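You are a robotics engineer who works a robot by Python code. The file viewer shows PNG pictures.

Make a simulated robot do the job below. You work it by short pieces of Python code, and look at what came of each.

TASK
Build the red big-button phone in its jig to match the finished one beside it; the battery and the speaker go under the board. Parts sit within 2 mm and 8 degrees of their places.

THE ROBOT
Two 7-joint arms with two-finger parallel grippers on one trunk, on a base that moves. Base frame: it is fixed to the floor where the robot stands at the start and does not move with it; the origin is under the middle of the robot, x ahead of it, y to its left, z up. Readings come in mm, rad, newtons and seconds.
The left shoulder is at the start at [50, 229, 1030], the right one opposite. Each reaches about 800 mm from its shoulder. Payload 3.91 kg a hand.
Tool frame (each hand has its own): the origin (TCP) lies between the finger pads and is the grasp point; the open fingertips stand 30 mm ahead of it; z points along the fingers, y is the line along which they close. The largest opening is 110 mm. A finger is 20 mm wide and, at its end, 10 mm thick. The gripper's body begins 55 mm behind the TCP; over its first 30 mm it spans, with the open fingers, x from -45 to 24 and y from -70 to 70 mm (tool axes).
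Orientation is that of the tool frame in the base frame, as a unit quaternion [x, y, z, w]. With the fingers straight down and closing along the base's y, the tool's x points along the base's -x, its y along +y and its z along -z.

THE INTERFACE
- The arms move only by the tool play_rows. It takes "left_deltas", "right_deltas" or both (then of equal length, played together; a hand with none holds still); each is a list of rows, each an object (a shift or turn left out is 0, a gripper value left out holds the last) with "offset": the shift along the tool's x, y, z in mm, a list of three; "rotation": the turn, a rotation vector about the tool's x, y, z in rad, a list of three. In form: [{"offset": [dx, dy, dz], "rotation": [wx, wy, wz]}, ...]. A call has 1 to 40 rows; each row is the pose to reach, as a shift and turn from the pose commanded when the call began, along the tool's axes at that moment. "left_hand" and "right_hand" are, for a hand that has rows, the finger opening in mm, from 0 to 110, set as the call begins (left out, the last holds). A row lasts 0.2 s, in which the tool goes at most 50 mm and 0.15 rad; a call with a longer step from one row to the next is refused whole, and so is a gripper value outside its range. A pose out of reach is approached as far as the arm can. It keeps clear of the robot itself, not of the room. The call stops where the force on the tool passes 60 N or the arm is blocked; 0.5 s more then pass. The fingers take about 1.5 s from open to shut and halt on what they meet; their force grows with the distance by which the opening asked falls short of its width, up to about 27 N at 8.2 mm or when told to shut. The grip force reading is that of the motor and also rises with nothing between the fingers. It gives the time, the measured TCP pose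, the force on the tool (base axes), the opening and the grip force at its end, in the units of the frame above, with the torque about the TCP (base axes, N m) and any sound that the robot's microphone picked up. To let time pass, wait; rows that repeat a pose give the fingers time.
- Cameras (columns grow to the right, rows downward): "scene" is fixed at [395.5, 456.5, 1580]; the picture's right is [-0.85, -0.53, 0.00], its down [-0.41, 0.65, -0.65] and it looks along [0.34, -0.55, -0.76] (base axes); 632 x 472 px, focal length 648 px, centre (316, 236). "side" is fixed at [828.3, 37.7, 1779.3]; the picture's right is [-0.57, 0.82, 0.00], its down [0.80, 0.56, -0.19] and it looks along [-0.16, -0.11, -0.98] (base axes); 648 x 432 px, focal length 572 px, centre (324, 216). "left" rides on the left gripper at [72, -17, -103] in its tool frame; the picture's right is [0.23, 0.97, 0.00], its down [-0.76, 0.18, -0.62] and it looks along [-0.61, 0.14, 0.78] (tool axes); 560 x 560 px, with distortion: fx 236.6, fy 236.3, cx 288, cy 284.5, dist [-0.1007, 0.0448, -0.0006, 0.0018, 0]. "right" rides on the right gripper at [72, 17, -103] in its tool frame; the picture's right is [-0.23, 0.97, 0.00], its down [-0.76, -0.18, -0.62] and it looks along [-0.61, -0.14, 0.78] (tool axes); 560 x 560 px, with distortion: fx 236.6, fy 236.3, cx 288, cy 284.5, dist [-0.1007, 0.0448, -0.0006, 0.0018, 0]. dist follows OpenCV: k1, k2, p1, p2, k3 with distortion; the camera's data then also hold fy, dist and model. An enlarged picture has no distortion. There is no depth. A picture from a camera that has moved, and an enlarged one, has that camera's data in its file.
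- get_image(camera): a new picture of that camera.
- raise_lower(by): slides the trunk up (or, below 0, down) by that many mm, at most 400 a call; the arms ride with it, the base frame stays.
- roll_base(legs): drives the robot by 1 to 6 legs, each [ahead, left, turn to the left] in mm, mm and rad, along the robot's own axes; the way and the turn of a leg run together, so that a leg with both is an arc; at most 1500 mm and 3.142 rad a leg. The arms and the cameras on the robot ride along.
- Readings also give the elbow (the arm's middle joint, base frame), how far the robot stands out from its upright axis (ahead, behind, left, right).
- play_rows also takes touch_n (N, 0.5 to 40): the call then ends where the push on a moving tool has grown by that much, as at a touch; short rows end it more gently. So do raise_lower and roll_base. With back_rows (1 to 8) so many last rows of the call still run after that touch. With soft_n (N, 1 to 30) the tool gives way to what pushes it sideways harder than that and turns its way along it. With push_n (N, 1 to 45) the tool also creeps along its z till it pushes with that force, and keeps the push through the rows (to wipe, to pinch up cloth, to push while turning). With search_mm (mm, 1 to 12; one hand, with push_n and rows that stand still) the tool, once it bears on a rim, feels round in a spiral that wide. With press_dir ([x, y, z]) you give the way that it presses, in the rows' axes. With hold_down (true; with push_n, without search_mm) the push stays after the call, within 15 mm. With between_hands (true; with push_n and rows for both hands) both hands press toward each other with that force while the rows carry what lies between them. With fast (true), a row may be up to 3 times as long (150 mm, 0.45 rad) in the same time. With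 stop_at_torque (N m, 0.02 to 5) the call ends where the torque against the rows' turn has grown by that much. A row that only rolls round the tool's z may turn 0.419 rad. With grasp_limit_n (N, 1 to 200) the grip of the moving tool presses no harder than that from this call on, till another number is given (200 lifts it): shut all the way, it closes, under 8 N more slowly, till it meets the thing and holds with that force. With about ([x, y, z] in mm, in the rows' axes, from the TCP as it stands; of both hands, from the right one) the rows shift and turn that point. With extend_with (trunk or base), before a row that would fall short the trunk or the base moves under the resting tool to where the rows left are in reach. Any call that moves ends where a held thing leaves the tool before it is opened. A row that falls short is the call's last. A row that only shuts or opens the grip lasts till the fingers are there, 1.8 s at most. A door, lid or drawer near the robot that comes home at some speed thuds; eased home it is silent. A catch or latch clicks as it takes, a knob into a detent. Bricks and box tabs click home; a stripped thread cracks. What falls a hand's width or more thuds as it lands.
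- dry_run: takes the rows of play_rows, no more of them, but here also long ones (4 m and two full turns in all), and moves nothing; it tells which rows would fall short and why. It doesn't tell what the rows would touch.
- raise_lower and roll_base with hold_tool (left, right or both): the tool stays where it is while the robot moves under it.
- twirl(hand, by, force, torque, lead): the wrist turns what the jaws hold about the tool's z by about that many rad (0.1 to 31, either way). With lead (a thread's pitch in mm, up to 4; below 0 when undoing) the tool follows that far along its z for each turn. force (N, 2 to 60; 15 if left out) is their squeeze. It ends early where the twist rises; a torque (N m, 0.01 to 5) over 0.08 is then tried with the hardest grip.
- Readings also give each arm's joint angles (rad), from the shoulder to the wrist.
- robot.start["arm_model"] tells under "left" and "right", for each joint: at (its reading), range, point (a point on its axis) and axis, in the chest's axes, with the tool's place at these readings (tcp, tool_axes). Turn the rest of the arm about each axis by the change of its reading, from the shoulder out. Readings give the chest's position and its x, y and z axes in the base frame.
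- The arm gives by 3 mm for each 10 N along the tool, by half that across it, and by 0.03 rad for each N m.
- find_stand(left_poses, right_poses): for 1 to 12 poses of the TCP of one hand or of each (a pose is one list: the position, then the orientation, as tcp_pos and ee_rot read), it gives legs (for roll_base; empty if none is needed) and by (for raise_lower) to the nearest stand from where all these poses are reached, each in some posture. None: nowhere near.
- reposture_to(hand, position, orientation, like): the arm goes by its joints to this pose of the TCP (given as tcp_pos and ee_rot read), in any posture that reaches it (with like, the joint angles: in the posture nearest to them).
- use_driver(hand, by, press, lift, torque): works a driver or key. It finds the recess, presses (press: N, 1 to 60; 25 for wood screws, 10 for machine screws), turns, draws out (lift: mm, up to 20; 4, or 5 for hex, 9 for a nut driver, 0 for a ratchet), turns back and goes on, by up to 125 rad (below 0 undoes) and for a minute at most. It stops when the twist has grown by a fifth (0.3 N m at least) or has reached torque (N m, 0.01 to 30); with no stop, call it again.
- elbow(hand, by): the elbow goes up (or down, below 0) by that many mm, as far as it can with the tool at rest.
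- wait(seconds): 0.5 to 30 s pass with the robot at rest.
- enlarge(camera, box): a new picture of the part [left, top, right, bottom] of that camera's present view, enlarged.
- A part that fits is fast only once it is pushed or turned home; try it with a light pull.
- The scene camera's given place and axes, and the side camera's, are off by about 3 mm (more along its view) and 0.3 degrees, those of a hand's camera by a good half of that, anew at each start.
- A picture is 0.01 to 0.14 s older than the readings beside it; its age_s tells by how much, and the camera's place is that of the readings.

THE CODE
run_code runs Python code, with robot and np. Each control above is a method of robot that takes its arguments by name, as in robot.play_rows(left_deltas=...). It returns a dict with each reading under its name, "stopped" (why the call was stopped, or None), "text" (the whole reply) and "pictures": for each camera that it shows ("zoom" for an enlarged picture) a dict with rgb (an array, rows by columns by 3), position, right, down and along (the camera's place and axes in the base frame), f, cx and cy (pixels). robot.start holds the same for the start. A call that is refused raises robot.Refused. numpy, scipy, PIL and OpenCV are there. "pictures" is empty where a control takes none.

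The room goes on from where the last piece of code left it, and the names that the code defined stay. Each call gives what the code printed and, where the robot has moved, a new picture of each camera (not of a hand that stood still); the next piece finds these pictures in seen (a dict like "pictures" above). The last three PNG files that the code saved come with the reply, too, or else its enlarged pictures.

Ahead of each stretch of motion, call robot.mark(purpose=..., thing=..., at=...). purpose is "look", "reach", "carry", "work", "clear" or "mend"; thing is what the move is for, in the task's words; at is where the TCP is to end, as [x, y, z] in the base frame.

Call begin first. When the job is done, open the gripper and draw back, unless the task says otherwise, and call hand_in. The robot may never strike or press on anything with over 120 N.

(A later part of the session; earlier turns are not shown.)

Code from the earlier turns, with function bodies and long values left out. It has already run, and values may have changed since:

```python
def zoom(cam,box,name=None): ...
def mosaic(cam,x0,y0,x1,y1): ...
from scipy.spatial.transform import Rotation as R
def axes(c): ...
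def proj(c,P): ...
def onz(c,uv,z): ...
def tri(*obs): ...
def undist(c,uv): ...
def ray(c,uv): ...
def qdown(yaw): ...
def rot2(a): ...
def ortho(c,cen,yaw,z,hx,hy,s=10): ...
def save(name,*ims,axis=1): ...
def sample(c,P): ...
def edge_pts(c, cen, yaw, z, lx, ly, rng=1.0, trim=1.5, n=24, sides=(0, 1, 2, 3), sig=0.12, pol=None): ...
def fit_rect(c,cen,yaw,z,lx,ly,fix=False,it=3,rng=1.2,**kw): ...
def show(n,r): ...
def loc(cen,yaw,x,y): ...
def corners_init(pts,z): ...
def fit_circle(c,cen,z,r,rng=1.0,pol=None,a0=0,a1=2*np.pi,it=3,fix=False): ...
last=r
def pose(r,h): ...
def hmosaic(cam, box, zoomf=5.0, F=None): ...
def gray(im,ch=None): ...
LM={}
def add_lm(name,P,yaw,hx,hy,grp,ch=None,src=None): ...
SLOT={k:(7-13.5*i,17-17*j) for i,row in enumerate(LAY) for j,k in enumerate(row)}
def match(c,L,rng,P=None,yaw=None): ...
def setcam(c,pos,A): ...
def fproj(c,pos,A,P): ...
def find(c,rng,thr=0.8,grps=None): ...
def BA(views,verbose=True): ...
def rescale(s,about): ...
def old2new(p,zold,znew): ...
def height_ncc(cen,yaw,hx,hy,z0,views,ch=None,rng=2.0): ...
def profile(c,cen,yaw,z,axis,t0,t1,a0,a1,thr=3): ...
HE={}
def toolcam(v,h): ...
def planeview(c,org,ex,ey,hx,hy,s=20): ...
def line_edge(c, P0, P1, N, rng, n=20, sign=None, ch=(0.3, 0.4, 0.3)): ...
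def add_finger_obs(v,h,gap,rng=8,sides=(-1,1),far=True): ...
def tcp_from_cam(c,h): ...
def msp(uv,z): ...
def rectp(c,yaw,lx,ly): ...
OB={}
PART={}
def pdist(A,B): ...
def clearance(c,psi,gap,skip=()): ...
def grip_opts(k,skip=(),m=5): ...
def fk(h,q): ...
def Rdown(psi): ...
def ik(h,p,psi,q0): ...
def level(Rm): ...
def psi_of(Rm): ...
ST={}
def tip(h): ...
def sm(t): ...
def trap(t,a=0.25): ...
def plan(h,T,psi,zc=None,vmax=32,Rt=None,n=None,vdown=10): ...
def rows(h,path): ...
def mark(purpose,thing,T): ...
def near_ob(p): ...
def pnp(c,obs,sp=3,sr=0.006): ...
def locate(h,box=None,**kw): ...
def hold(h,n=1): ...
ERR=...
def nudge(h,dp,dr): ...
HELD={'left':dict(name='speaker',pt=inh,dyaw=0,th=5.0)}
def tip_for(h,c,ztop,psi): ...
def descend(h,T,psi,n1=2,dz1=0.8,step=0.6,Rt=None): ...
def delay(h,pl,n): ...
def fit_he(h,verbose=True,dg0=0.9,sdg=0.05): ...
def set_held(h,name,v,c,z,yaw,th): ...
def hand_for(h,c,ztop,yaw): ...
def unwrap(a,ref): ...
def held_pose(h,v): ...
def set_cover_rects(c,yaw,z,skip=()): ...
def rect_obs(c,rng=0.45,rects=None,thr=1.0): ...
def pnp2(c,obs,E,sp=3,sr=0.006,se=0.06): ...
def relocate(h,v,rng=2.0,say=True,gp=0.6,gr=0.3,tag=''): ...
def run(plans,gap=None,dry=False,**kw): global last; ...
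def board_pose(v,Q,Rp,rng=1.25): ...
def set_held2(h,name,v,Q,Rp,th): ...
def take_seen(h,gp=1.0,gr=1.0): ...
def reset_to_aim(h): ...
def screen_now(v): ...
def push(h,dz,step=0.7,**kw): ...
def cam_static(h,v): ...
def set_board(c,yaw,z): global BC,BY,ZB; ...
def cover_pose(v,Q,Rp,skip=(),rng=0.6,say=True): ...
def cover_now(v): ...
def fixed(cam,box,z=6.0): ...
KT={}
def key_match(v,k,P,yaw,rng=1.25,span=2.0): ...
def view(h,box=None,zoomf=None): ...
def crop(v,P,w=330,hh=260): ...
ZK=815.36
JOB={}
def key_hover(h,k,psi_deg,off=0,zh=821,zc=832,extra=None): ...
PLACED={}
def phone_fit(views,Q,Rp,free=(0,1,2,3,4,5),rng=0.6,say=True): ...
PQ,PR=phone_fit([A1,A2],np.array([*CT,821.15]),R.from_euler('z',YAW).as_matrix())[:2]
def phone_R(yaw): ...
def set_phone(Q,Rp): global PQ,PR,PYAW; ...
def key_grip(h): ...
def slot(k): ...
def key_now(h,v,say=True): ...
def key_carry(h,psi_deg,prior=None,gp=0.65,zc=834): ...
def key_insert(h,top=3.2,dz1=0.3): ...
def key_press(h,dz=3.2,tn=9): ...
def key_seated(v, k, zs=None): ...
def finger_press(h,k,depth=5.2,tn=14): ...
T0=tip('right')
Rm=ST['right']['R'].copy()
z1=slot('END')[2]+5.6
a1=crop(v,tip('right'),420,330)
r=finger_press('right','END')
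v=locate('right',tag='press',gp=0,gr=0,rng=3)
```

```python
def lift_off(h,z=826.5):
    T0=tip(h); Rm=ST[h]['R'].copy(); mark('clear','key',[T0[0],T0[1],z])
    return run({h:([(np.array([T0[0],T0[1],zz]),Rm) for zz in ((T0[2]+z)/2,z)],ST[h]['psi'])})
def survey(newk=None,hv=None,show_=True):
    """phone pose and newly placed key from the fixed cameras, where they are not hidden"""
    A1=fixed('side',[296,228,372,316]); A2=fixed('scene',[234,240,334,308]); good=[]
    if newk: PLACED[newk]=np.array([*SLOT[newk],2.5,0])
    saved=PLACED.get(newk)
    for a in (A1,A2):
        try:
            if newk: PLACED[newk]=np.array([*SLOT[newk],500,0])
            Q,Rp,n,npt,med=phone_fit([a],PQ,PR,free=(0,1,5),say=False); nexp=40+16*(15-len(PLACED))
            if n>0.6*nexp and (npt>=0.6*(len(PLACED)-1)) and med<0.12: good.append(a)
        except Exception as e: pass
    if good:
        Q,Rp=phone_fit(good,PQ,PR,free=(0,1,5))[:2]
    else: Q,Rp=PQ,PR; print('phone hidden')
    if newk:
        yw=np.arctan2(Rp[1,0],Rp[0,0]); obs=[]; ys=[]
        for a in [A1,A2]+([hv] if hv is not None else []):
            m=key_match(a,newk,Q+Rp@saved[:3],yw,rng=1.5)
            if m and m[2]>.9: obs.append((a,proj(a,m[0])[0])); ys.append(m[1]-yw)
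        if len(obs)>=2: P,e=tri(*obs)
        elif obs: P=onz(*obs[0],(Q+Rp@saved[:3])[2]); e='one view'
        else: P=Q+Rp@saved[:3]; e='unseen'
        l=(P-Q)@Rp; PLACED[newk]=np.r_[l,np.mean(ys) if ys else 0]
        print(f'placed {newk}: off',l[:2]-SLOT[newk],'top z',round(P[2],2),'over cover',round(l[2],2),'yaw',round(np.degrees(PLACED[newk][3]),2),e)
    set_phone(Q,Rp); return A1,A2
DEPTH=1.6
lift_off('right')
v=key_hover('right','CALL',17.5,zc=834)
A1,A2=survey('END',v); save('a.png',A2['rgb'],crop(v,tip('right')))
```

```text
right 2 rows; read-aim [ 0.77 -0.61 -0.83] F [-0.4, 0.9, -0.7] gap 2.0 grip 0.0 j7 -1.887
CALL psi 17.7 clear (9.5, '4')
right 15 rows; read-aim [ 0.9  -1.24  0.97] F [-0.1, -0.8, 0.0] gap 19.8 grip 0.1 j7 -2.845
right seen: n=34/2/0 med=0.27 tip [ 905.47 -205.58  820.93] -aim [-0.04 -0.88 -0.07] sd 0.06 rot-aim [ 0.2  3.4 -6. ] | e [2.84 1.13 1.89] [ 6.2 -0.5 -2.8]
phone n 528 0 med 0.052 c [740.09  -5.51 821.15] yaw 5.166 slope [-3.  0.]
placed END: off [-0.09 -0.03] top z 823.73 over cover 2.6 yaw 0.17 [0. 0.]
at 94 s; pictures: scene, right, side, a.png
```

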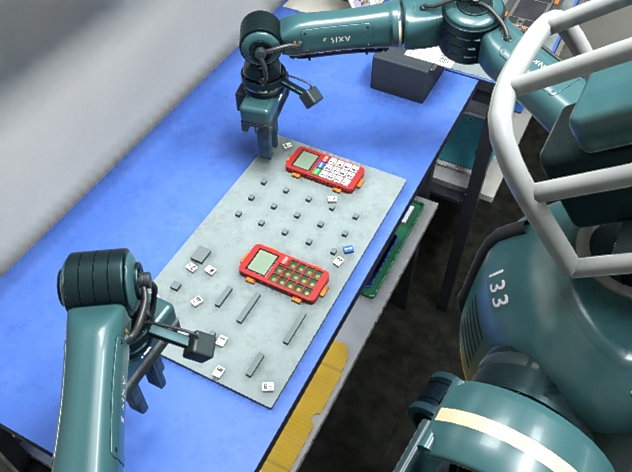

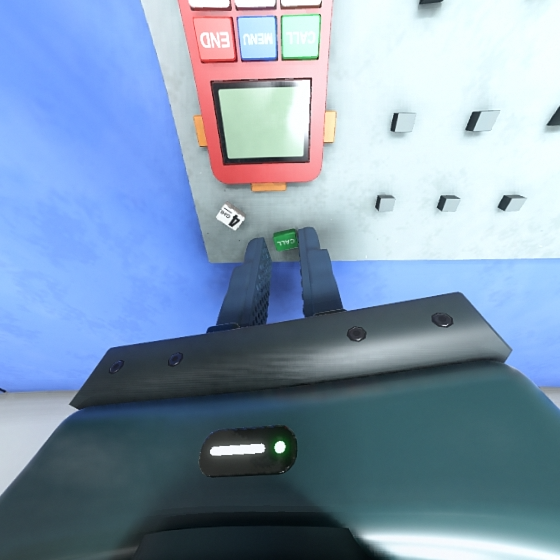

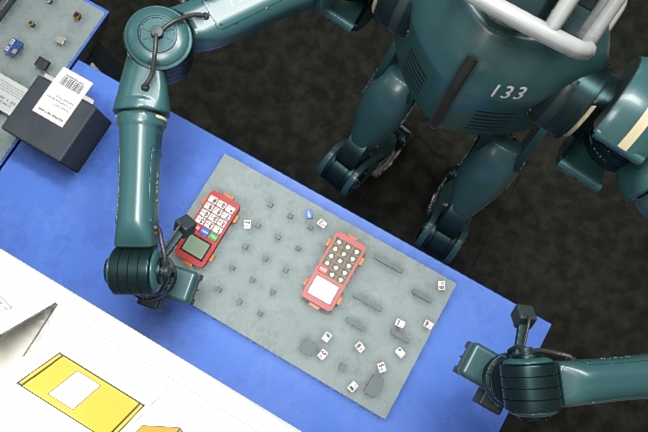

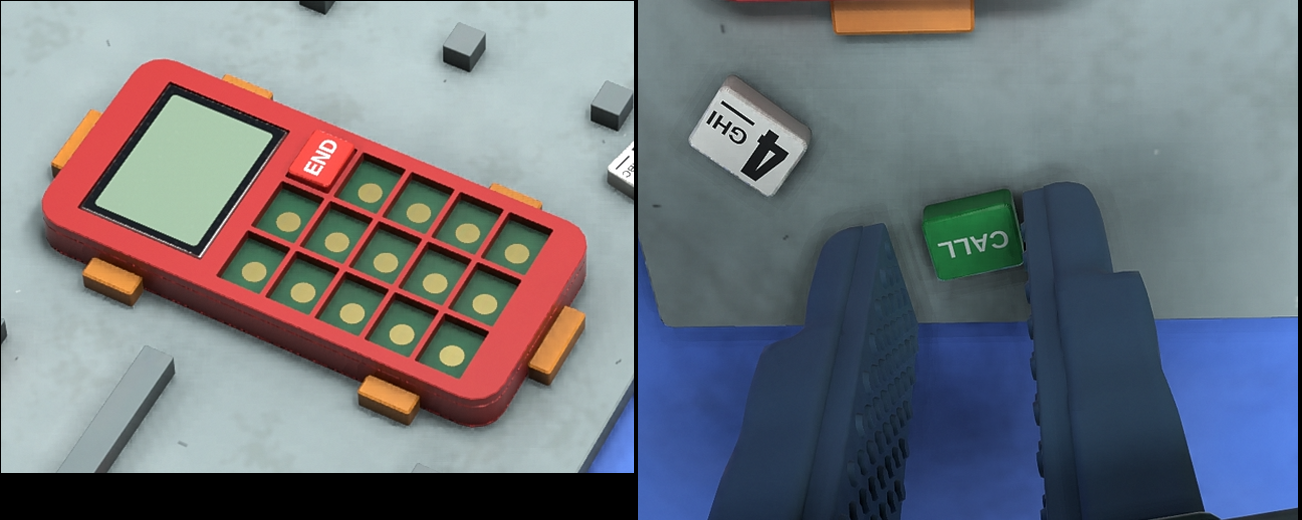

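```python
WIDE=[30,5,550,315]
v=key_grip('right')
if v is not None and 13.5<last['right_finger_gap']<15.5 and 0.9<30-HELD['right']['pt'][2]<2.6:
    a1=crop(v,tip('right')); v=key_carry('right',5,prior=(2.8,2.1),gp=0.5); save('a.png',a1,crop(v,tip('right'),420,330))
```

```text
right 4 rows; read-aim [-0.15  0.37 -0.  ] F [-0.2, -0.8, 0.0] gap 19.8 grip 0.1 j7 -2.843
right seen: n=44/5/0 med=0.32 tip [ 905.13 -204.56  812.79] -aim [-0.38  0.13 -0.97] sd 0.03 rot-aim [ 1.4 -0.5  0. ] | e [2.43 1.49 1.14] [ 7.4 -3.1  0.9]
right 1 rows; read-aim [-0.43 -0.62 -0.89] F [0.8, 0.0, -1.2] gap 14.8 grip 7.9 j7 -2.843
right seen: n=42/4/0 med=0.26 tip [ 905.02 -204.84  813.96] -aim [-0.49 -0.15  0.2 ] sd 0.03 rot-aim [ 1.3  0.2 -0.1] | e [2.12 1.26 1.77] [ 7.7 -2.5  0.7]
key ncc 0.897 yaw vs pads -0.36 moved [0.62 0.01]
in hand [-1.11 -0.19 28.6 ] depth 1.4
right 19 rows; read-aim [-0.54 -0.32  0.57] F [-0.1, 1.0, 0.0] gap 14.7 grip 7.5 j7 -1.857
right seen: n=141/6/209 med=0.34 tip [743.65  12.04 828.5 ] -aim [-0.76 -0.09  0.67] sd 0.01 rot-aim [ 1.7 -0.9 -0.5] | e [2.02 1.96 2.33] [ 8.5 -3.5  0.3]
key CALL: off [-0.75 -0.02] top over cover 8.77 yaw -0.35 slip [0.02 0.01] ncc 0.964
at 100 s; pictures: scene, right, side, a.png
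```

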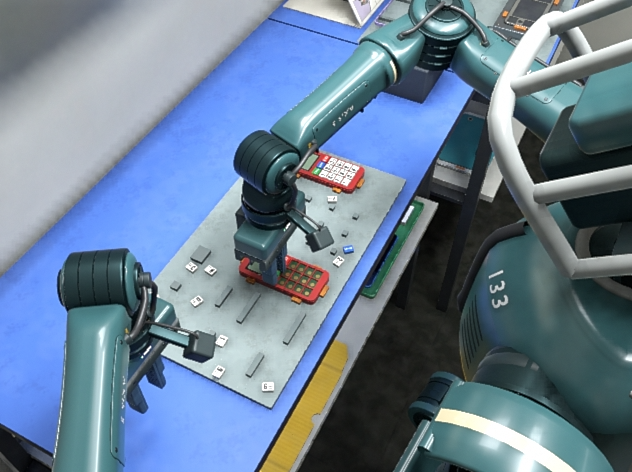

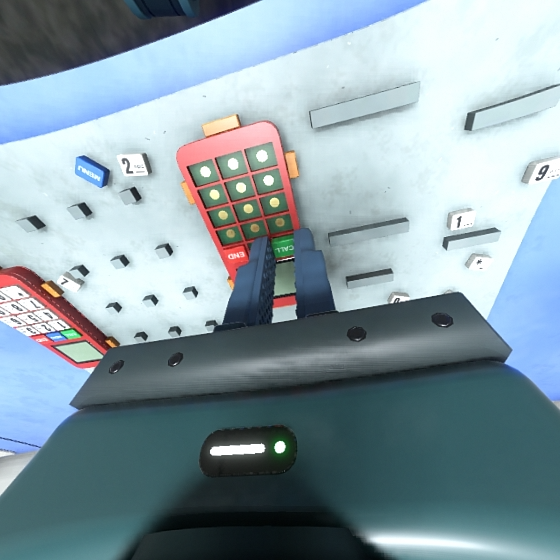

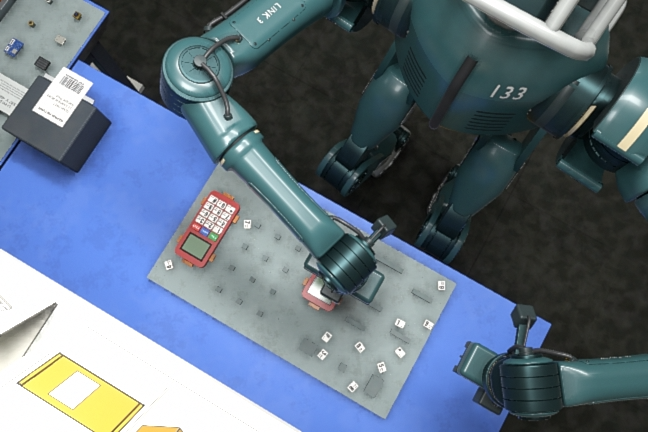

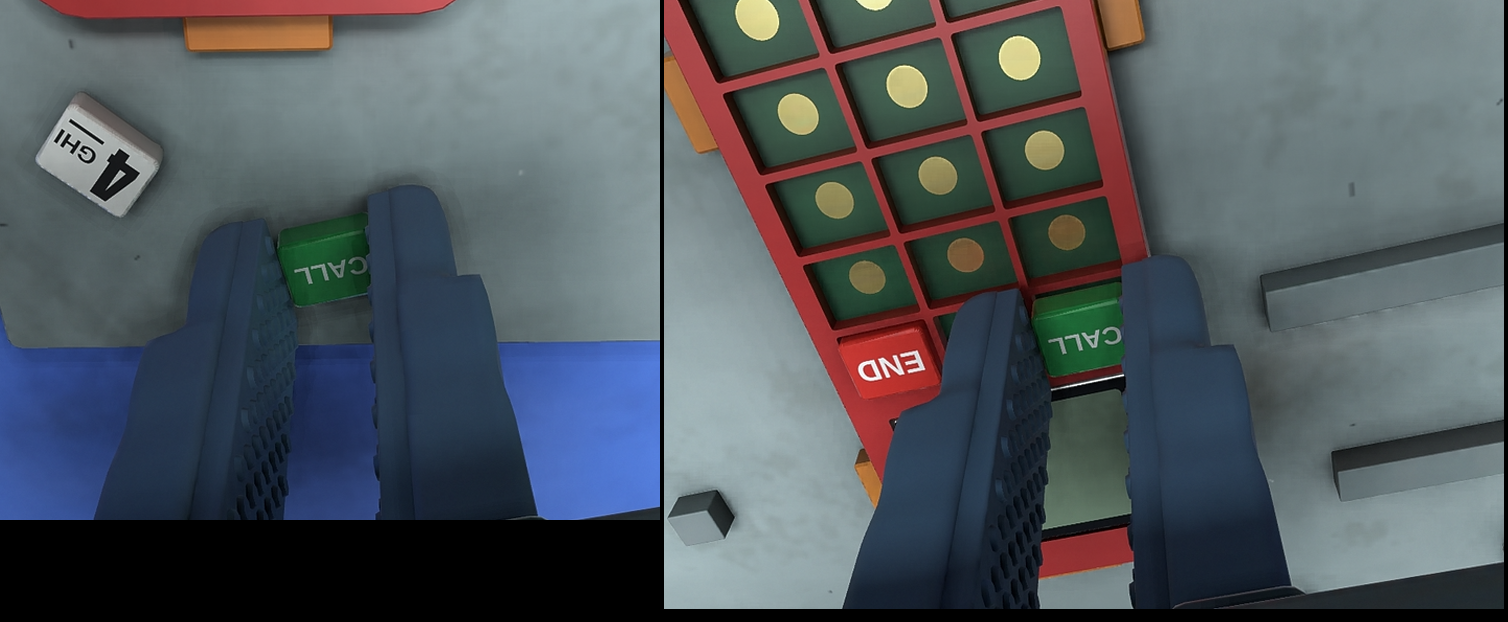

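```python
def key_depth(h,v):
    k=HELD[h]['name']; Q,yw,Rp=held_pose(h,v); m=key_match(v,k,Q,yw,rng=1.0); uv=proj(v,m[0])[0]; out=[]
    L=dict(KT[k]); L['T']=L['T'][:,12:-12].copy(); L['hy']-=1.5
    zs=np.arange(-3,3.01,0.5)
    for dz in zs:
        mm=match(v,L,0.5,P=onz(v,uv,Q[2]+dz),yaw=m[1]); out.append(mm[1] if mm else 0)
    out=np.array(out); i=int(out.argmax()); lo,hi=max(0,i-3),min(len(zs),i+4); c=np.polyfit(zs[lo:hi],out[lo:hi],2)
    return -c[1]/2/c[0],np.round(out,4)
print(key_depth('right',v))
def on_ray(h,pt,zt):
    t=HE[h]['t']; return t+(pt-t)*(zt-t[2])/(pt[2]-t[2])
d=[e for e in ERR if e[1]=='down'][-1]; K0=np.array([*PART['CALL']['c'],ZK]); pd_=(K0-d[6])@Rdown(JOB['right']['psi']); print('at down pose',pd_)
for z in (27.4,27.6,28.0,28.6): print(z,on_ray('right',HELD['right']['pt'],z))
```

```text
(np.float64(0.6868762832450545), array([0.96, 0.96, 0.97, 0.97, 0.97, 0.97, 0.97, 0.97, 0.97, 0.97, 0.97, 0.97, 0.97]))
at down pose [-0.35 -0.21 27.43]
27.4 [-0.45 -0.01 27.4 ]
27.6 [-0.56 -0.04 27.6 ]
28.0 [-0.78 -0.1  28.  ]
28.6 [-1.11 -0.19 28.6 ]
at 100 s; pictures: none, as the robot has not moved
```

```python
HELD['right']['pt']=on_ray('right',HELD['right']['pt'],27.5)
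def key_grip(h):
    J=JOB[h]; k=J['k']; T=[*J['G'],ZK-DEPTH]
    r=run({h:plan(h,T,J['psi'],n=4)})
    v=locate(h,tag='down',gp=0.6,gr=0.3)
    if abs(v['tip'][2]-T[2])>0.6:
        r=run({h:plan(h,T,J['psi'],n=1)}); v=locate(h,tag='down2',gp=0.5,gr=0.3)
    if abs(v['tip'][2]-T[2])>0.9 or np.linalg.norm(v['tip'][:2]-J['G'])>1.5: print('CHECK'); return None
    return key_close(h)
def key_close(h):
    J=JOB[h]; k=J['k']; v=ST[h]['view']
    K0=np.array([*PART[k]['c'],ZK]); p,Rm=v['tool']; a=(K0-p)@Rm
    LM['k'+k]['on']=False
    r=run({h:hold(h,1)},gap={h:0},grasp_limit_n=9)
    v=locate(h,tag='close',gp=0.3,gr=0.3)
    p,Rm=v['tool']; b=(K0-p)@Rm; yaw=psi_of(Rm)-J['q']*np.pi/2
    m=key_match(v,k,K0,yaw,rng=1.75); obs=(m[0]-p)@Rm
    zs=np.arange(26,30,.02); best=min(((((on_ray(h,obs,z)[0]-c[0])/.2)**2+((z-c[2])/.1)**2+(max(0,z-b[2])/.05)**2,z) for c in [a+(b-a)*t for t in np.linspace(0,1,6)] for z in zs))
    HELD[h]=dict(name=k,pt=on_ray(h,obs,best[1]),Rrel=Rdown(0).T@R.from_euler('z',-J['q']*np.pi/2).as_matrix(),th=6.4)
    print('key ncc',round(m[2],3),'yaw vs pads',round(np.degrees((m[1]-yaw+np.pi)%(2*np.pi)-np.pi),2),'before',a,'after',b,'seen',obs,'-> in hand',HELD[h]['pt'],'depth',round(30-best[1],2),'chi',round(best[0],1)); OB.pop(k,None)
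    return v
key_now('right',v)
v,res=key_insert('right',top=3.6); save('a.png',crop(v,tip('right'),420,330))
```

```text
key CALL: off [-1.36  0.14] top over cover 9.87 yaw -0.29 slip [0.02 0.01] ncc 0.964
right 12 rows; read-aim [ 1.17 -0.06 -0.2 ] F [-0.2, 0.3, 0.4] gap 14.7 grip 7.0 j7 -1.859
right seen: n=126/6/208 med=0.33 tip [745.07  11.64 822.29] -aim [ 0.04 -0.39  0.06] sd 0.01 rot-aim [ 1.3 -1.4  0.1] | e [2.41 1.6  2.06] [ 8.8 -4.4  0.7]
key CALL: off [ 0.02 -0.39] top over cover 3.67 yaw -0.23 slip [0.02 0.01] ncc 0.962
at 102 s; pictures: scene, right, side, a.png
```

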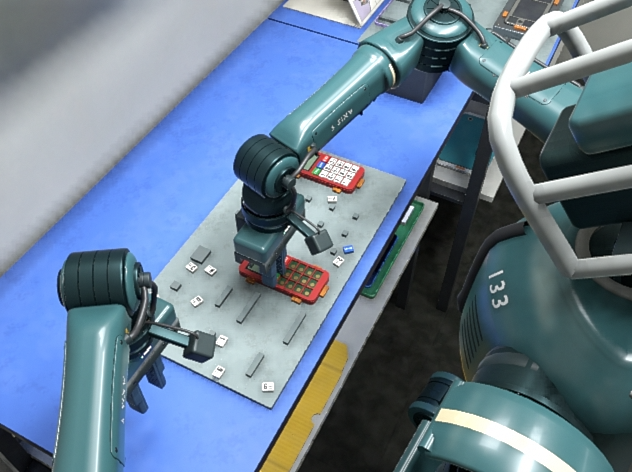

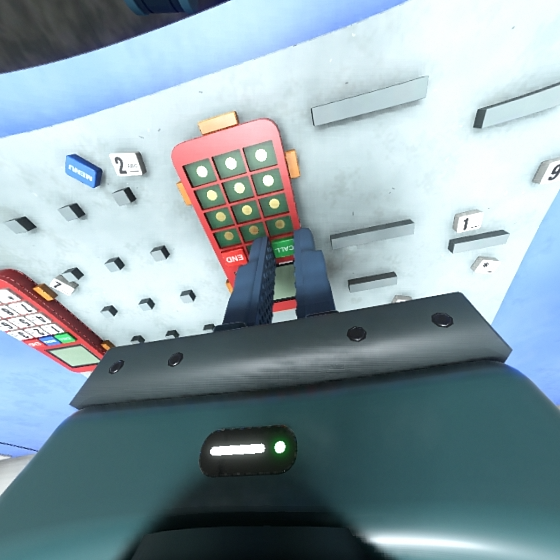

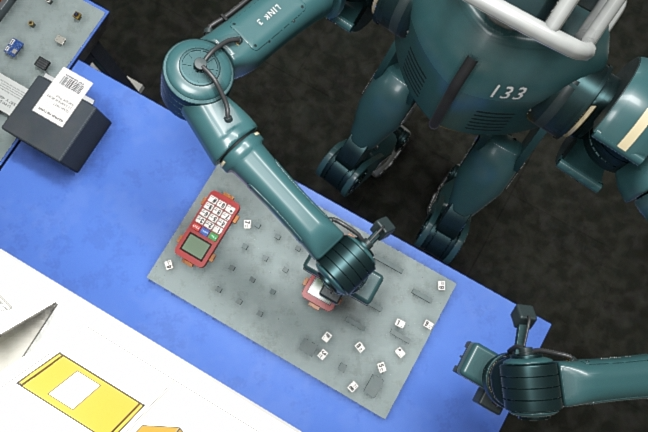

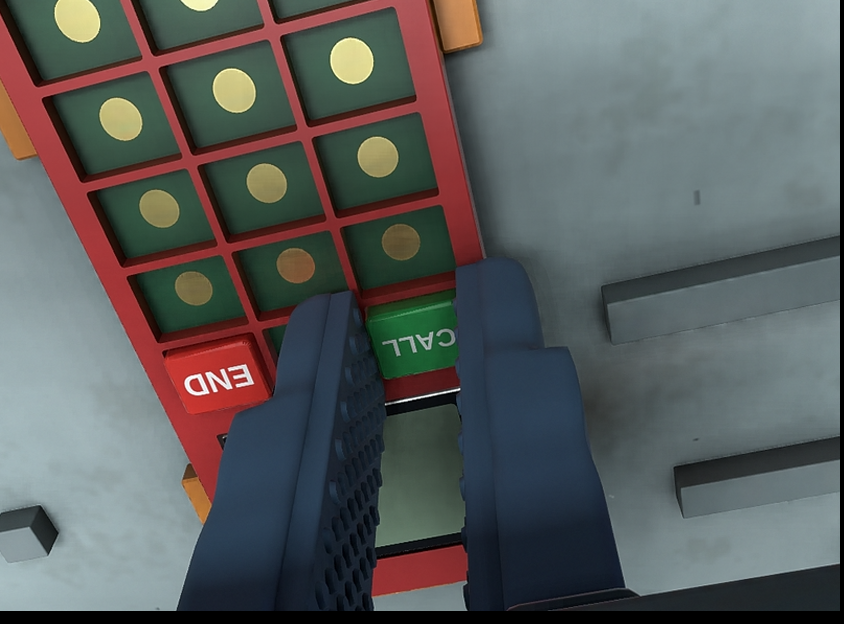

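```python
def key_release(h,look=True):
    k=HELD[h]['name']; T0=tip(h); Rm=ST[h]['R'].copy(); z1=slot(k)[2]+5.7
    mark('work',f'key {k}',slot(k)+[0,0,2.5])
    r=run({h:([(np.array([T0[0],T0[1],z]),Rm) for z in (T0[2],z1)],ST[h]['psi'])},gap={h:JOB[h]['w']+4.5})
    v=locate(h,tag='open',gp=0.5,gr=0.3); m=key_seated(v,k)
    S0=slot(k); d=(m[0]-S0)[:2]; u=(S0-v['position']); u=u[:2]/-u[2]
    hgt=2.5+d@u/(u@u); lat=(d[0]*u[1]-d[1]*u[0])/np.linalg.norm(u); print('  height if centred',round(hgt,2),'sideways',round(lat,2))
    return v,(m[2]>.88 and 2.2<hgt<4.8 and abs(lat)<.6 and v['tip'][2]>S0[2]+4.6)
def finger_press(h,k,depth=4.8,tn=16):
    S0=slot(k); psi=ST[h]['psi']; Rm=Rdown(JOB[h]['psi2'])
    T0=tip(h); zs=np.linspace(S0[2]+4.4,S0[2]+2.5-depth,7)
    path=[(T0,ST[h]['R'].copy())]+[(np.array([S0[0],S0[1],z]),Rm) for z in zs]
    r=run({h:(path,psi)},gap={h:3},touch_n=tn)
    if not r['stopped']: reset_to_aim(h)
    return 'snap' in r['text']
v,ok=key_release('right'); a1=crop(v,tip('right'),420,330)
if ok and finger_press('right','CALL'):
    lift_off('right'); v=key_hover('right','4',-34,off=0,zh=826,zc=834)
    A1,A2=survey('CALL',v); save('a.png',a1,A2['rgb'],crop(v,tip('right')))
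else: save('a.png',a1)
```

```text
right 2 rows; read-aim [ 0.52  1.33 -0.22] F [-0.1, 0.8, -0.2] gap 19.5 grip 0.0 j7 -1.862
right seen: n=140/6/222 med=0.29 tip [745.78  12.16 825.78] -aim [ 0.74  0.12 -1.05] sd 0.01 rot-aim [ 1.3 -0.8  0.1] | e [3.12 2.11 0.94] [ 9.2 -4.2  0.8]
  CALL if home: off [ 0.61 -0.54] ncc 0.974
  height if centred 3.85 sideways 0.37
right 8 rows; read-aim [ 0.17 -0.26  3.53] F [-1.1, -1.3, 10.0] gap 3.7 grip 0.1 j7 -1.862
at 106 s; pictures: scene, right, side, a.png
```

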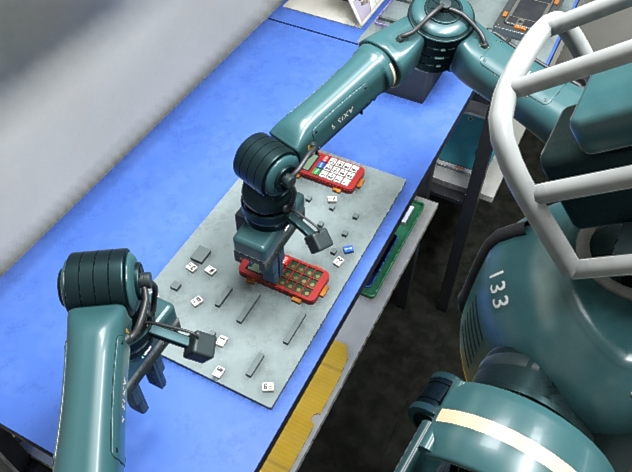

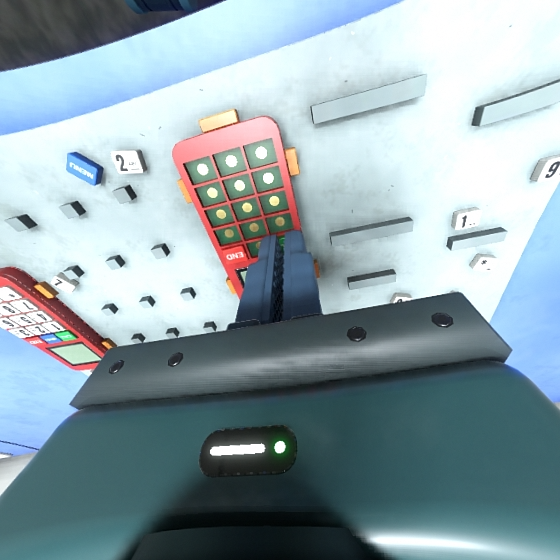

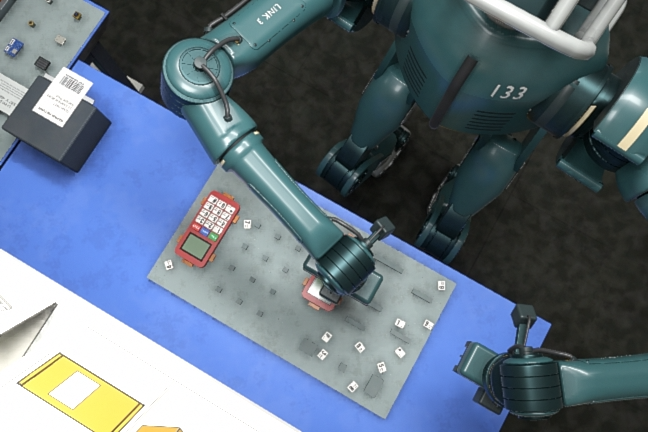

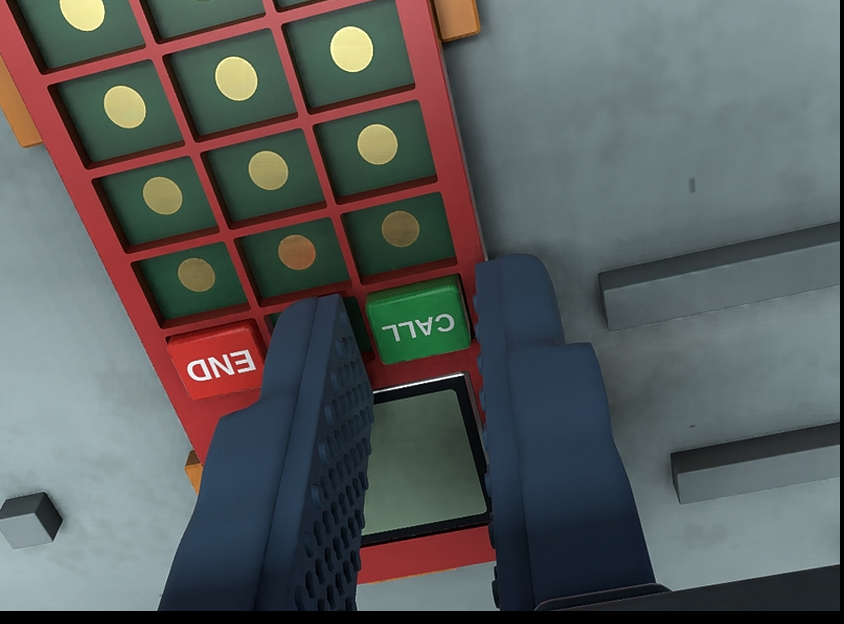

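```python
v=locate('right',tag='press',gp=0,gr=0,rng=3)
r=push('right',-1.5,step=0.75,touch_n=8)
if not r['stopped']: reset_to_aim('right')
v=locate('right',tag='press',gp=0,gr=0,rng=3); print(r['right_torque']); save('a.png',crop(v,tip('right')+[0,0,6],420,330))
```

```text
right seen: n=46/2/206 med=0.23 tip [745.92  11.54 824.22] -aim [ 0.39 -0.51  5.39] sd 0.03 rot-aim [ 3.4 -2.5  0.3] | e [3.08 1.46 6.86] [11.6 -6.2  0.9]
  !! far from aim
right 2 rows; read-aim [-0.38 -1.07  6.59] F [-1.1, -2.1, 13.5] gap 3.7 grip 0.3 j7 -1.861
  >>  ['heard: snap']
right seen: n=10/0/74 med=1.47 tip [746.78  11.73 820.69] -aim [ 1.25 -0.32  3.36] sd 0.11 rot-aim [ 8.2 20.3  6.7] | e [4.62 1.51 4.82] [16.5 16.7  7.3]
[-0.09, 0.06, 0.02]
at 107 s; pictures: scene, side, a.png
```

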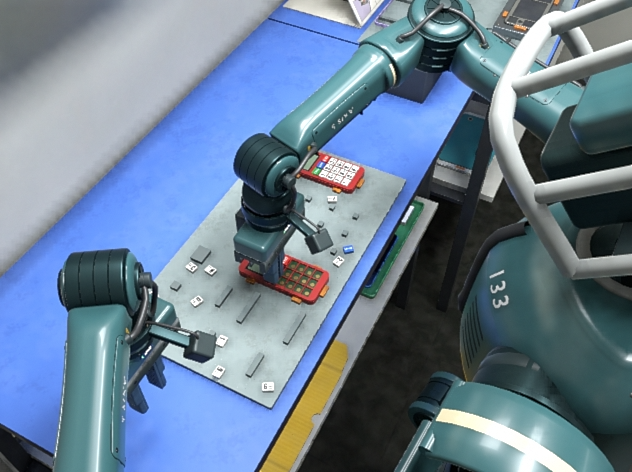

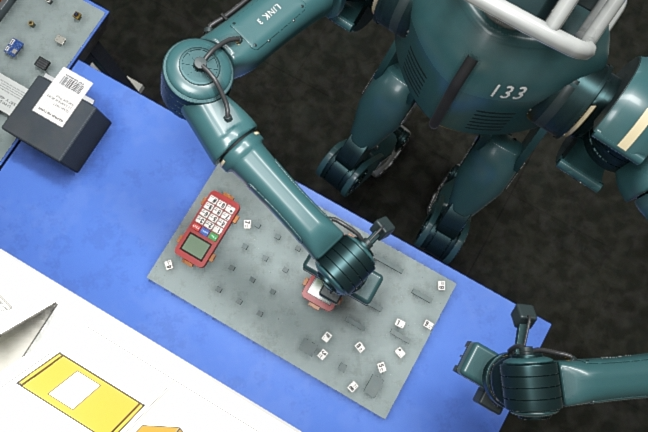

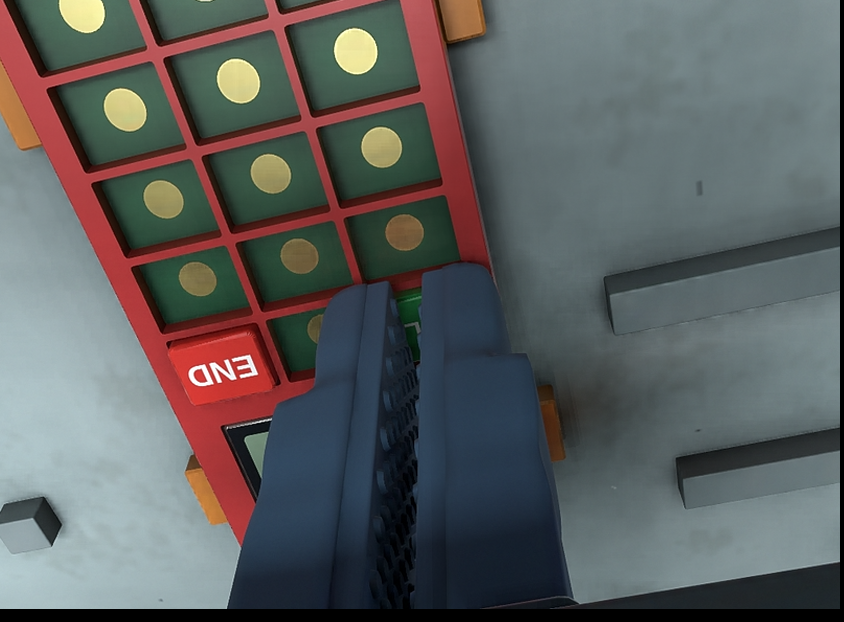

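```python
ST['right']['bias']+=np.array([-.2,0,0.9]); ERR.pop()
def finger_press(h,k,depth=6.2,tn=20):
    S0=slot(k); psi=ST[h]['psi']; Rm=Rdown(JOB[h]['psi2'])
    T0=tip(h); zs=np.linspace(S0[2]+4.4,S0[2]+2.5-depth,7)
    path=[(T0,ST[h]['R'].copy())]+[(np.array([S0[0],S0[1],z]),Rm) for z in zs]
    r=run({h:(path,psi)},gap={h:3},touch_n=tn)
    if not r['stopped']: reset_to_aim(h)
    if 'snap' not in r['text'] and r[h+'_force'][2]<15:
        r=push(h,-1.6,step=0.8,touch_n=8)
        if not r['stopped']: reset_to_aim(h)
    return 'snap' in r['text']
lift_off('right'); v=key_hover('right','4',-34,off=0,zh=826,zc=834)
A1,A2=survey('CALL',v); save('a.png',A2['rgb'],crop(v,tip('right')))
```

```text
right 2 rows; read-aim [-0.01 -1.82  1.65] F [0.7, -0.4, -0.3] gap 3.4 grip 0.0 j7 -1.861
4 psi -34.3 clear (4.3, 'fin')
right 17 rows; read-aim [-0.6  -1.06  1.15] F [-0.2, 0.5, 0.7] gap 20.4 grip 0.1 j7 -1.965
right seen: n=28/13/0 med=0.36 tip [ 890.86 -240.98  825.64] -aim [-0.26 -0.97 -0.36] sd 0.05 rot-aim [3.5 3.5 1. ] | e [2.62 1.   1.11] [11.7 -0.1  1.7]
phone n 496 2 med 0.052 c [740.19  -5.5  821.15] yaw 5.171 slope [-3.  0.]
placed CALL: off [-0.06 -0.03] top z 823.73 over cover 2.6 yaw 1.13 [0. 0.]
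at 111 s; pictures: scene, right, side, a.png
```

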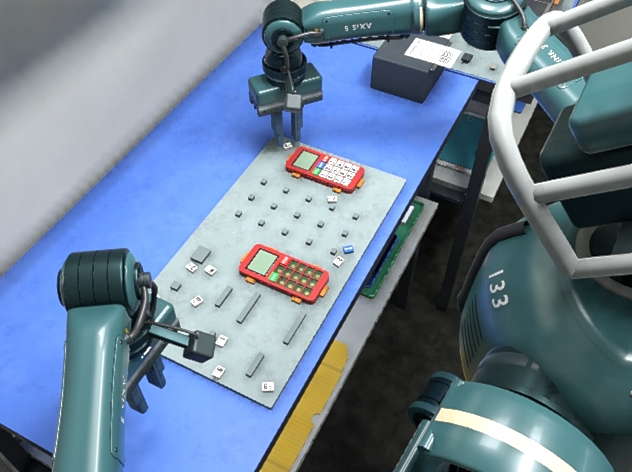

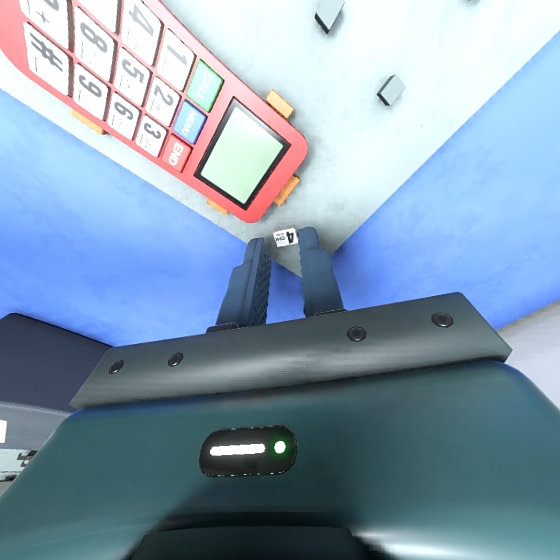

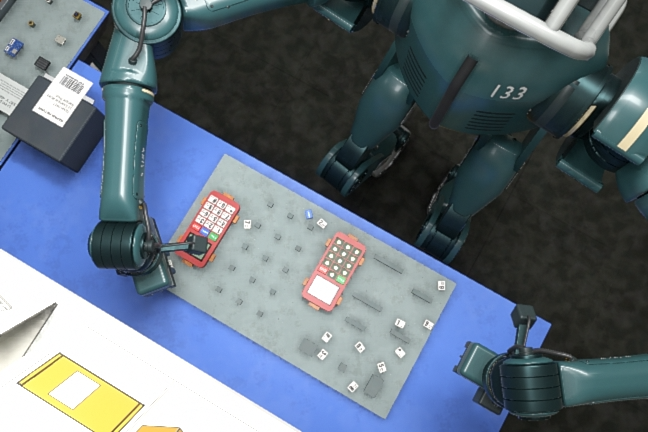

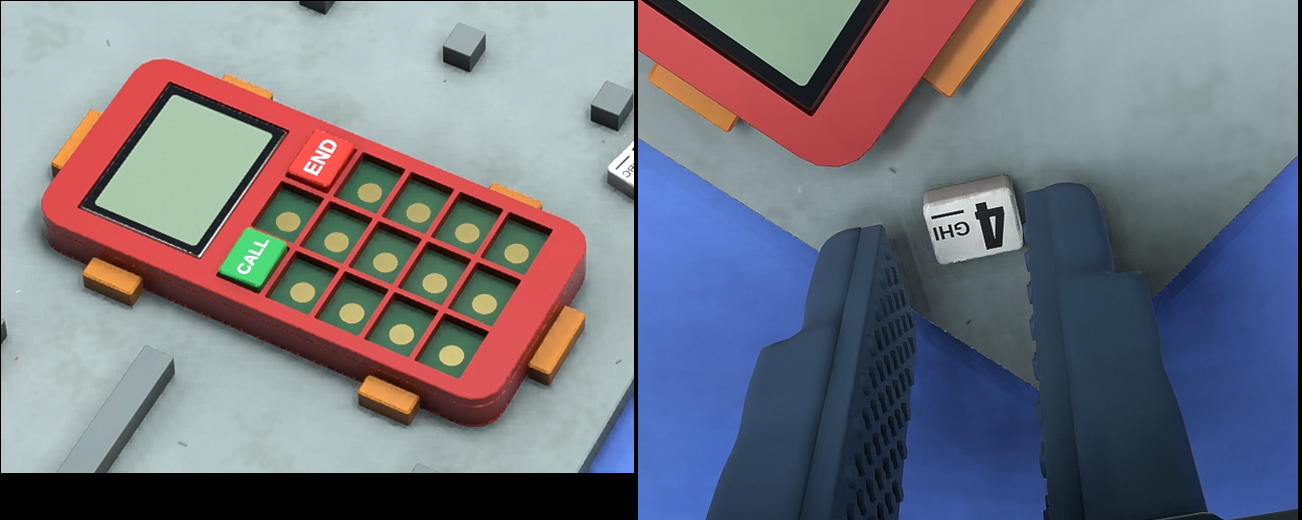

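```python
DEPTH=1.9
def grip_ok(h): return abs(last[h+'_finger_gap']-(JOB[h]['w']-.4))<1.0 and 0.9<30-HELD[h]['pt'][2]<2.9
def pick_place(h,psi2,prior=None,gp=0.5,top=3.8):
    v=key_grip(h)
    if v is None or not grip_ok(h): print('grip?'); save('a.png',crop(ST[h]['view'],tip(h))); return None
    a1=crop(v,tip(h)); v=key_carry(h,psi2,prior=prior,gp=gp); res=key_now(h,v,say=False)
    if res is None or np.linalg.norm(res[0])>2: save('a.png',a1,crop(v,tip(h),420,330)); return None
    d=30-HELD[h]['pt'][2]
    v,res=key_insert(h,top=top if top>0 else 2.6+0.35+d); save('a.png',a1,crop(v,tip(h),420,330)); return res
res=pick_place('right',5,prior=(2.7,1.9))
```

```text
right 4 rows; read-aim [0.44 0.34 0.74] F [0.6, 0.9, -0.2] gap 20.4 grip 0.0 j7 -1.965
right seen: n=21/11/0 med=0.29 tip [ 891.73 -240.4   813.49] -aim [ 0.62 -0.39  0.03] sd 0.05 rot-aim [2.9 3.  1.5] | e [3.37 0.84 1.24] [12.6  0.7  2.5]
right 1 rows; read-aim [-0.01  0.28  0.41] F [0.4, 0.2, 0.1] gap 14.3 grip 7.6 j7 -1.965
right seen: n=21/10/0 med=0.53 tip [ 891.67 -240.39  813.48] -aim [ 0.16 -0.12  0.01] sd 0.13 rot-aim [2.1 1.6 1.3] | e [3.29 0.85 1.24] [12.6  0.2  2.8]
key ncc 0.879 yaw vs pads 0.16 before [ 0.74 -0.02 28.13] after [ 0.68  0.   28.13] seen [ 0.51 -0.04 28.13] -> in hand [ 0.52 -0.03 28.1 ] depth 1.9 chi 0.6
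right 21 rows; read-aim [ 2.04 -1.26 -0.85] F [0.2, -0.5, 0.5] gap 14.3 grip 7.3 j7 -1.777
right seen: n=139/7/158 med=0.37 tip [720.43   9.43 828.2 ] -aim [ 1.17 -0.28  0.79] sd 0.01 rot-aim [-1.4 -5.7  1.5] | e [3.7  1.66 2.03] [ 9.8 -6.6  3.4]
key 4: off [ 1.13 -0.38] top over cover 8.89 yaw 0.04 slip [-0.  0.] ncc 0.886
right 10 rows; read-aim [ 0.13 -0.65  0.45] F [-0.3, 0.3, 0.6] gap 14.3 grip 7.4 j7 -1.77
right seen: n=141/6/155 med=0.37 tip [719.21   9.58 823.06] -aim [-0.05 -0.12 -0.05] sd 0.01 rot-aim [-1.7 -5.8  1.7] | e [2.97 1.71 1.58] [ 8.9 -8.9  4.2]
key 4: off [-0.08 -0.11] top over cover 3.75 yaw 0.05 slip [-0.  0.] ncc 0.899
at 120 s; pictures: scene, right, side, a.png
```

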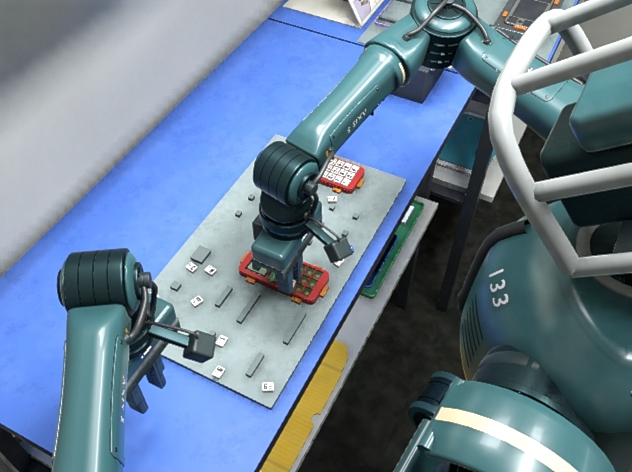

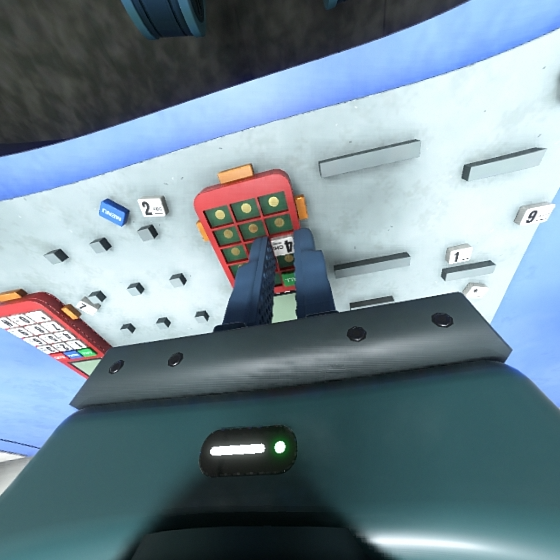

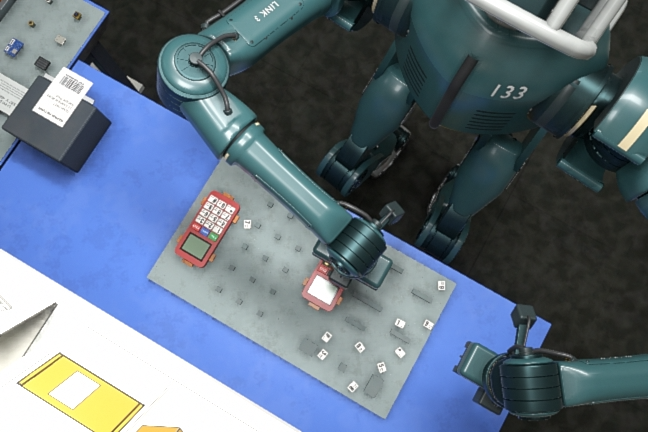

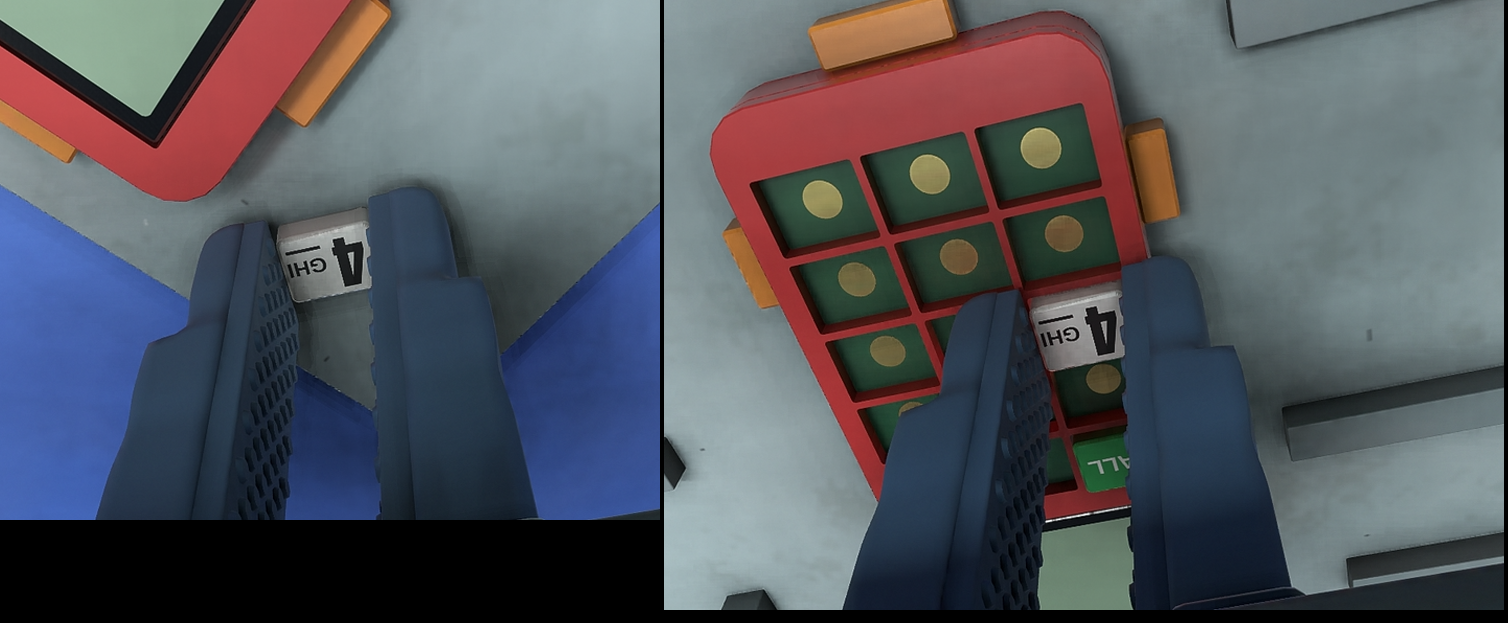

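```python
def finish_key(h):
    k=HELD[h]['name']; v,ok=key_release(h); a1=crop(v,tip(h),420,330); save('a.png',a1)
    if not ok: print('not pressed: look'); return False
    if not finger_press(h,k): print('no snap'); return False
    lift_off(h); return True
if finish_key('right'):
    v=key_hover('right','7',-56,off=1.0,zh=826,zc=833)
    A1,A2=survey('4',v); save('a.png',A2['rgb'],crop(v,tip('right')))
```

```text
right 2 rows; read-aim [-0.78 -0.38  1.  ] F [0.5, 0.0, -0.1] gap 19.3 grip 0.0 j7 -1.775
right seen: n=151/7/169 med=0.36 tip [719.06   9.57 827.36] -aim [-0.25 -0.12  0.45] sd 0.01 rot-aim [-1.5 -4.7  1.2] | e [2.81 1.71 2.08] [ 8.6 -9.5  4.2]
  4 if home: off [ 0.4  -0.24] ncc 0.967
  height if centred 3.33 sideways 0.12
  !! far from aim
right 8 rows; read-aim [-1.04 -0.51  5.73] F [-0.7, -3.9, 14.5] gap 3.6 grip 0.2 j7 -1.772
  >>  ['heard: snap']
right 2 rows; read-aim [ 0.86 -0.11 -0.66] F [-0.6, 0.3, -0.1] gap 3.6 grip 0.0 j7 -1.777
7 psi -56.1 clear (3.0, 'fj4')
Traceback (most recent call last):
  File "code75", line 8, in <module>
    v=key_hover('right','7',-56,off=1.0,zh=826,zc=833)
  File "code59", line 18, in key_hover
    r=run(pl,gap={h:w+5.2})
  File "code36", line 50, in run
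    r=robot.play_rows(**a,**kw); last=r
Refused: row 4 steps farther than a row can; nothing moved
at 125 s; pictures: scene, right, side, a.png
```

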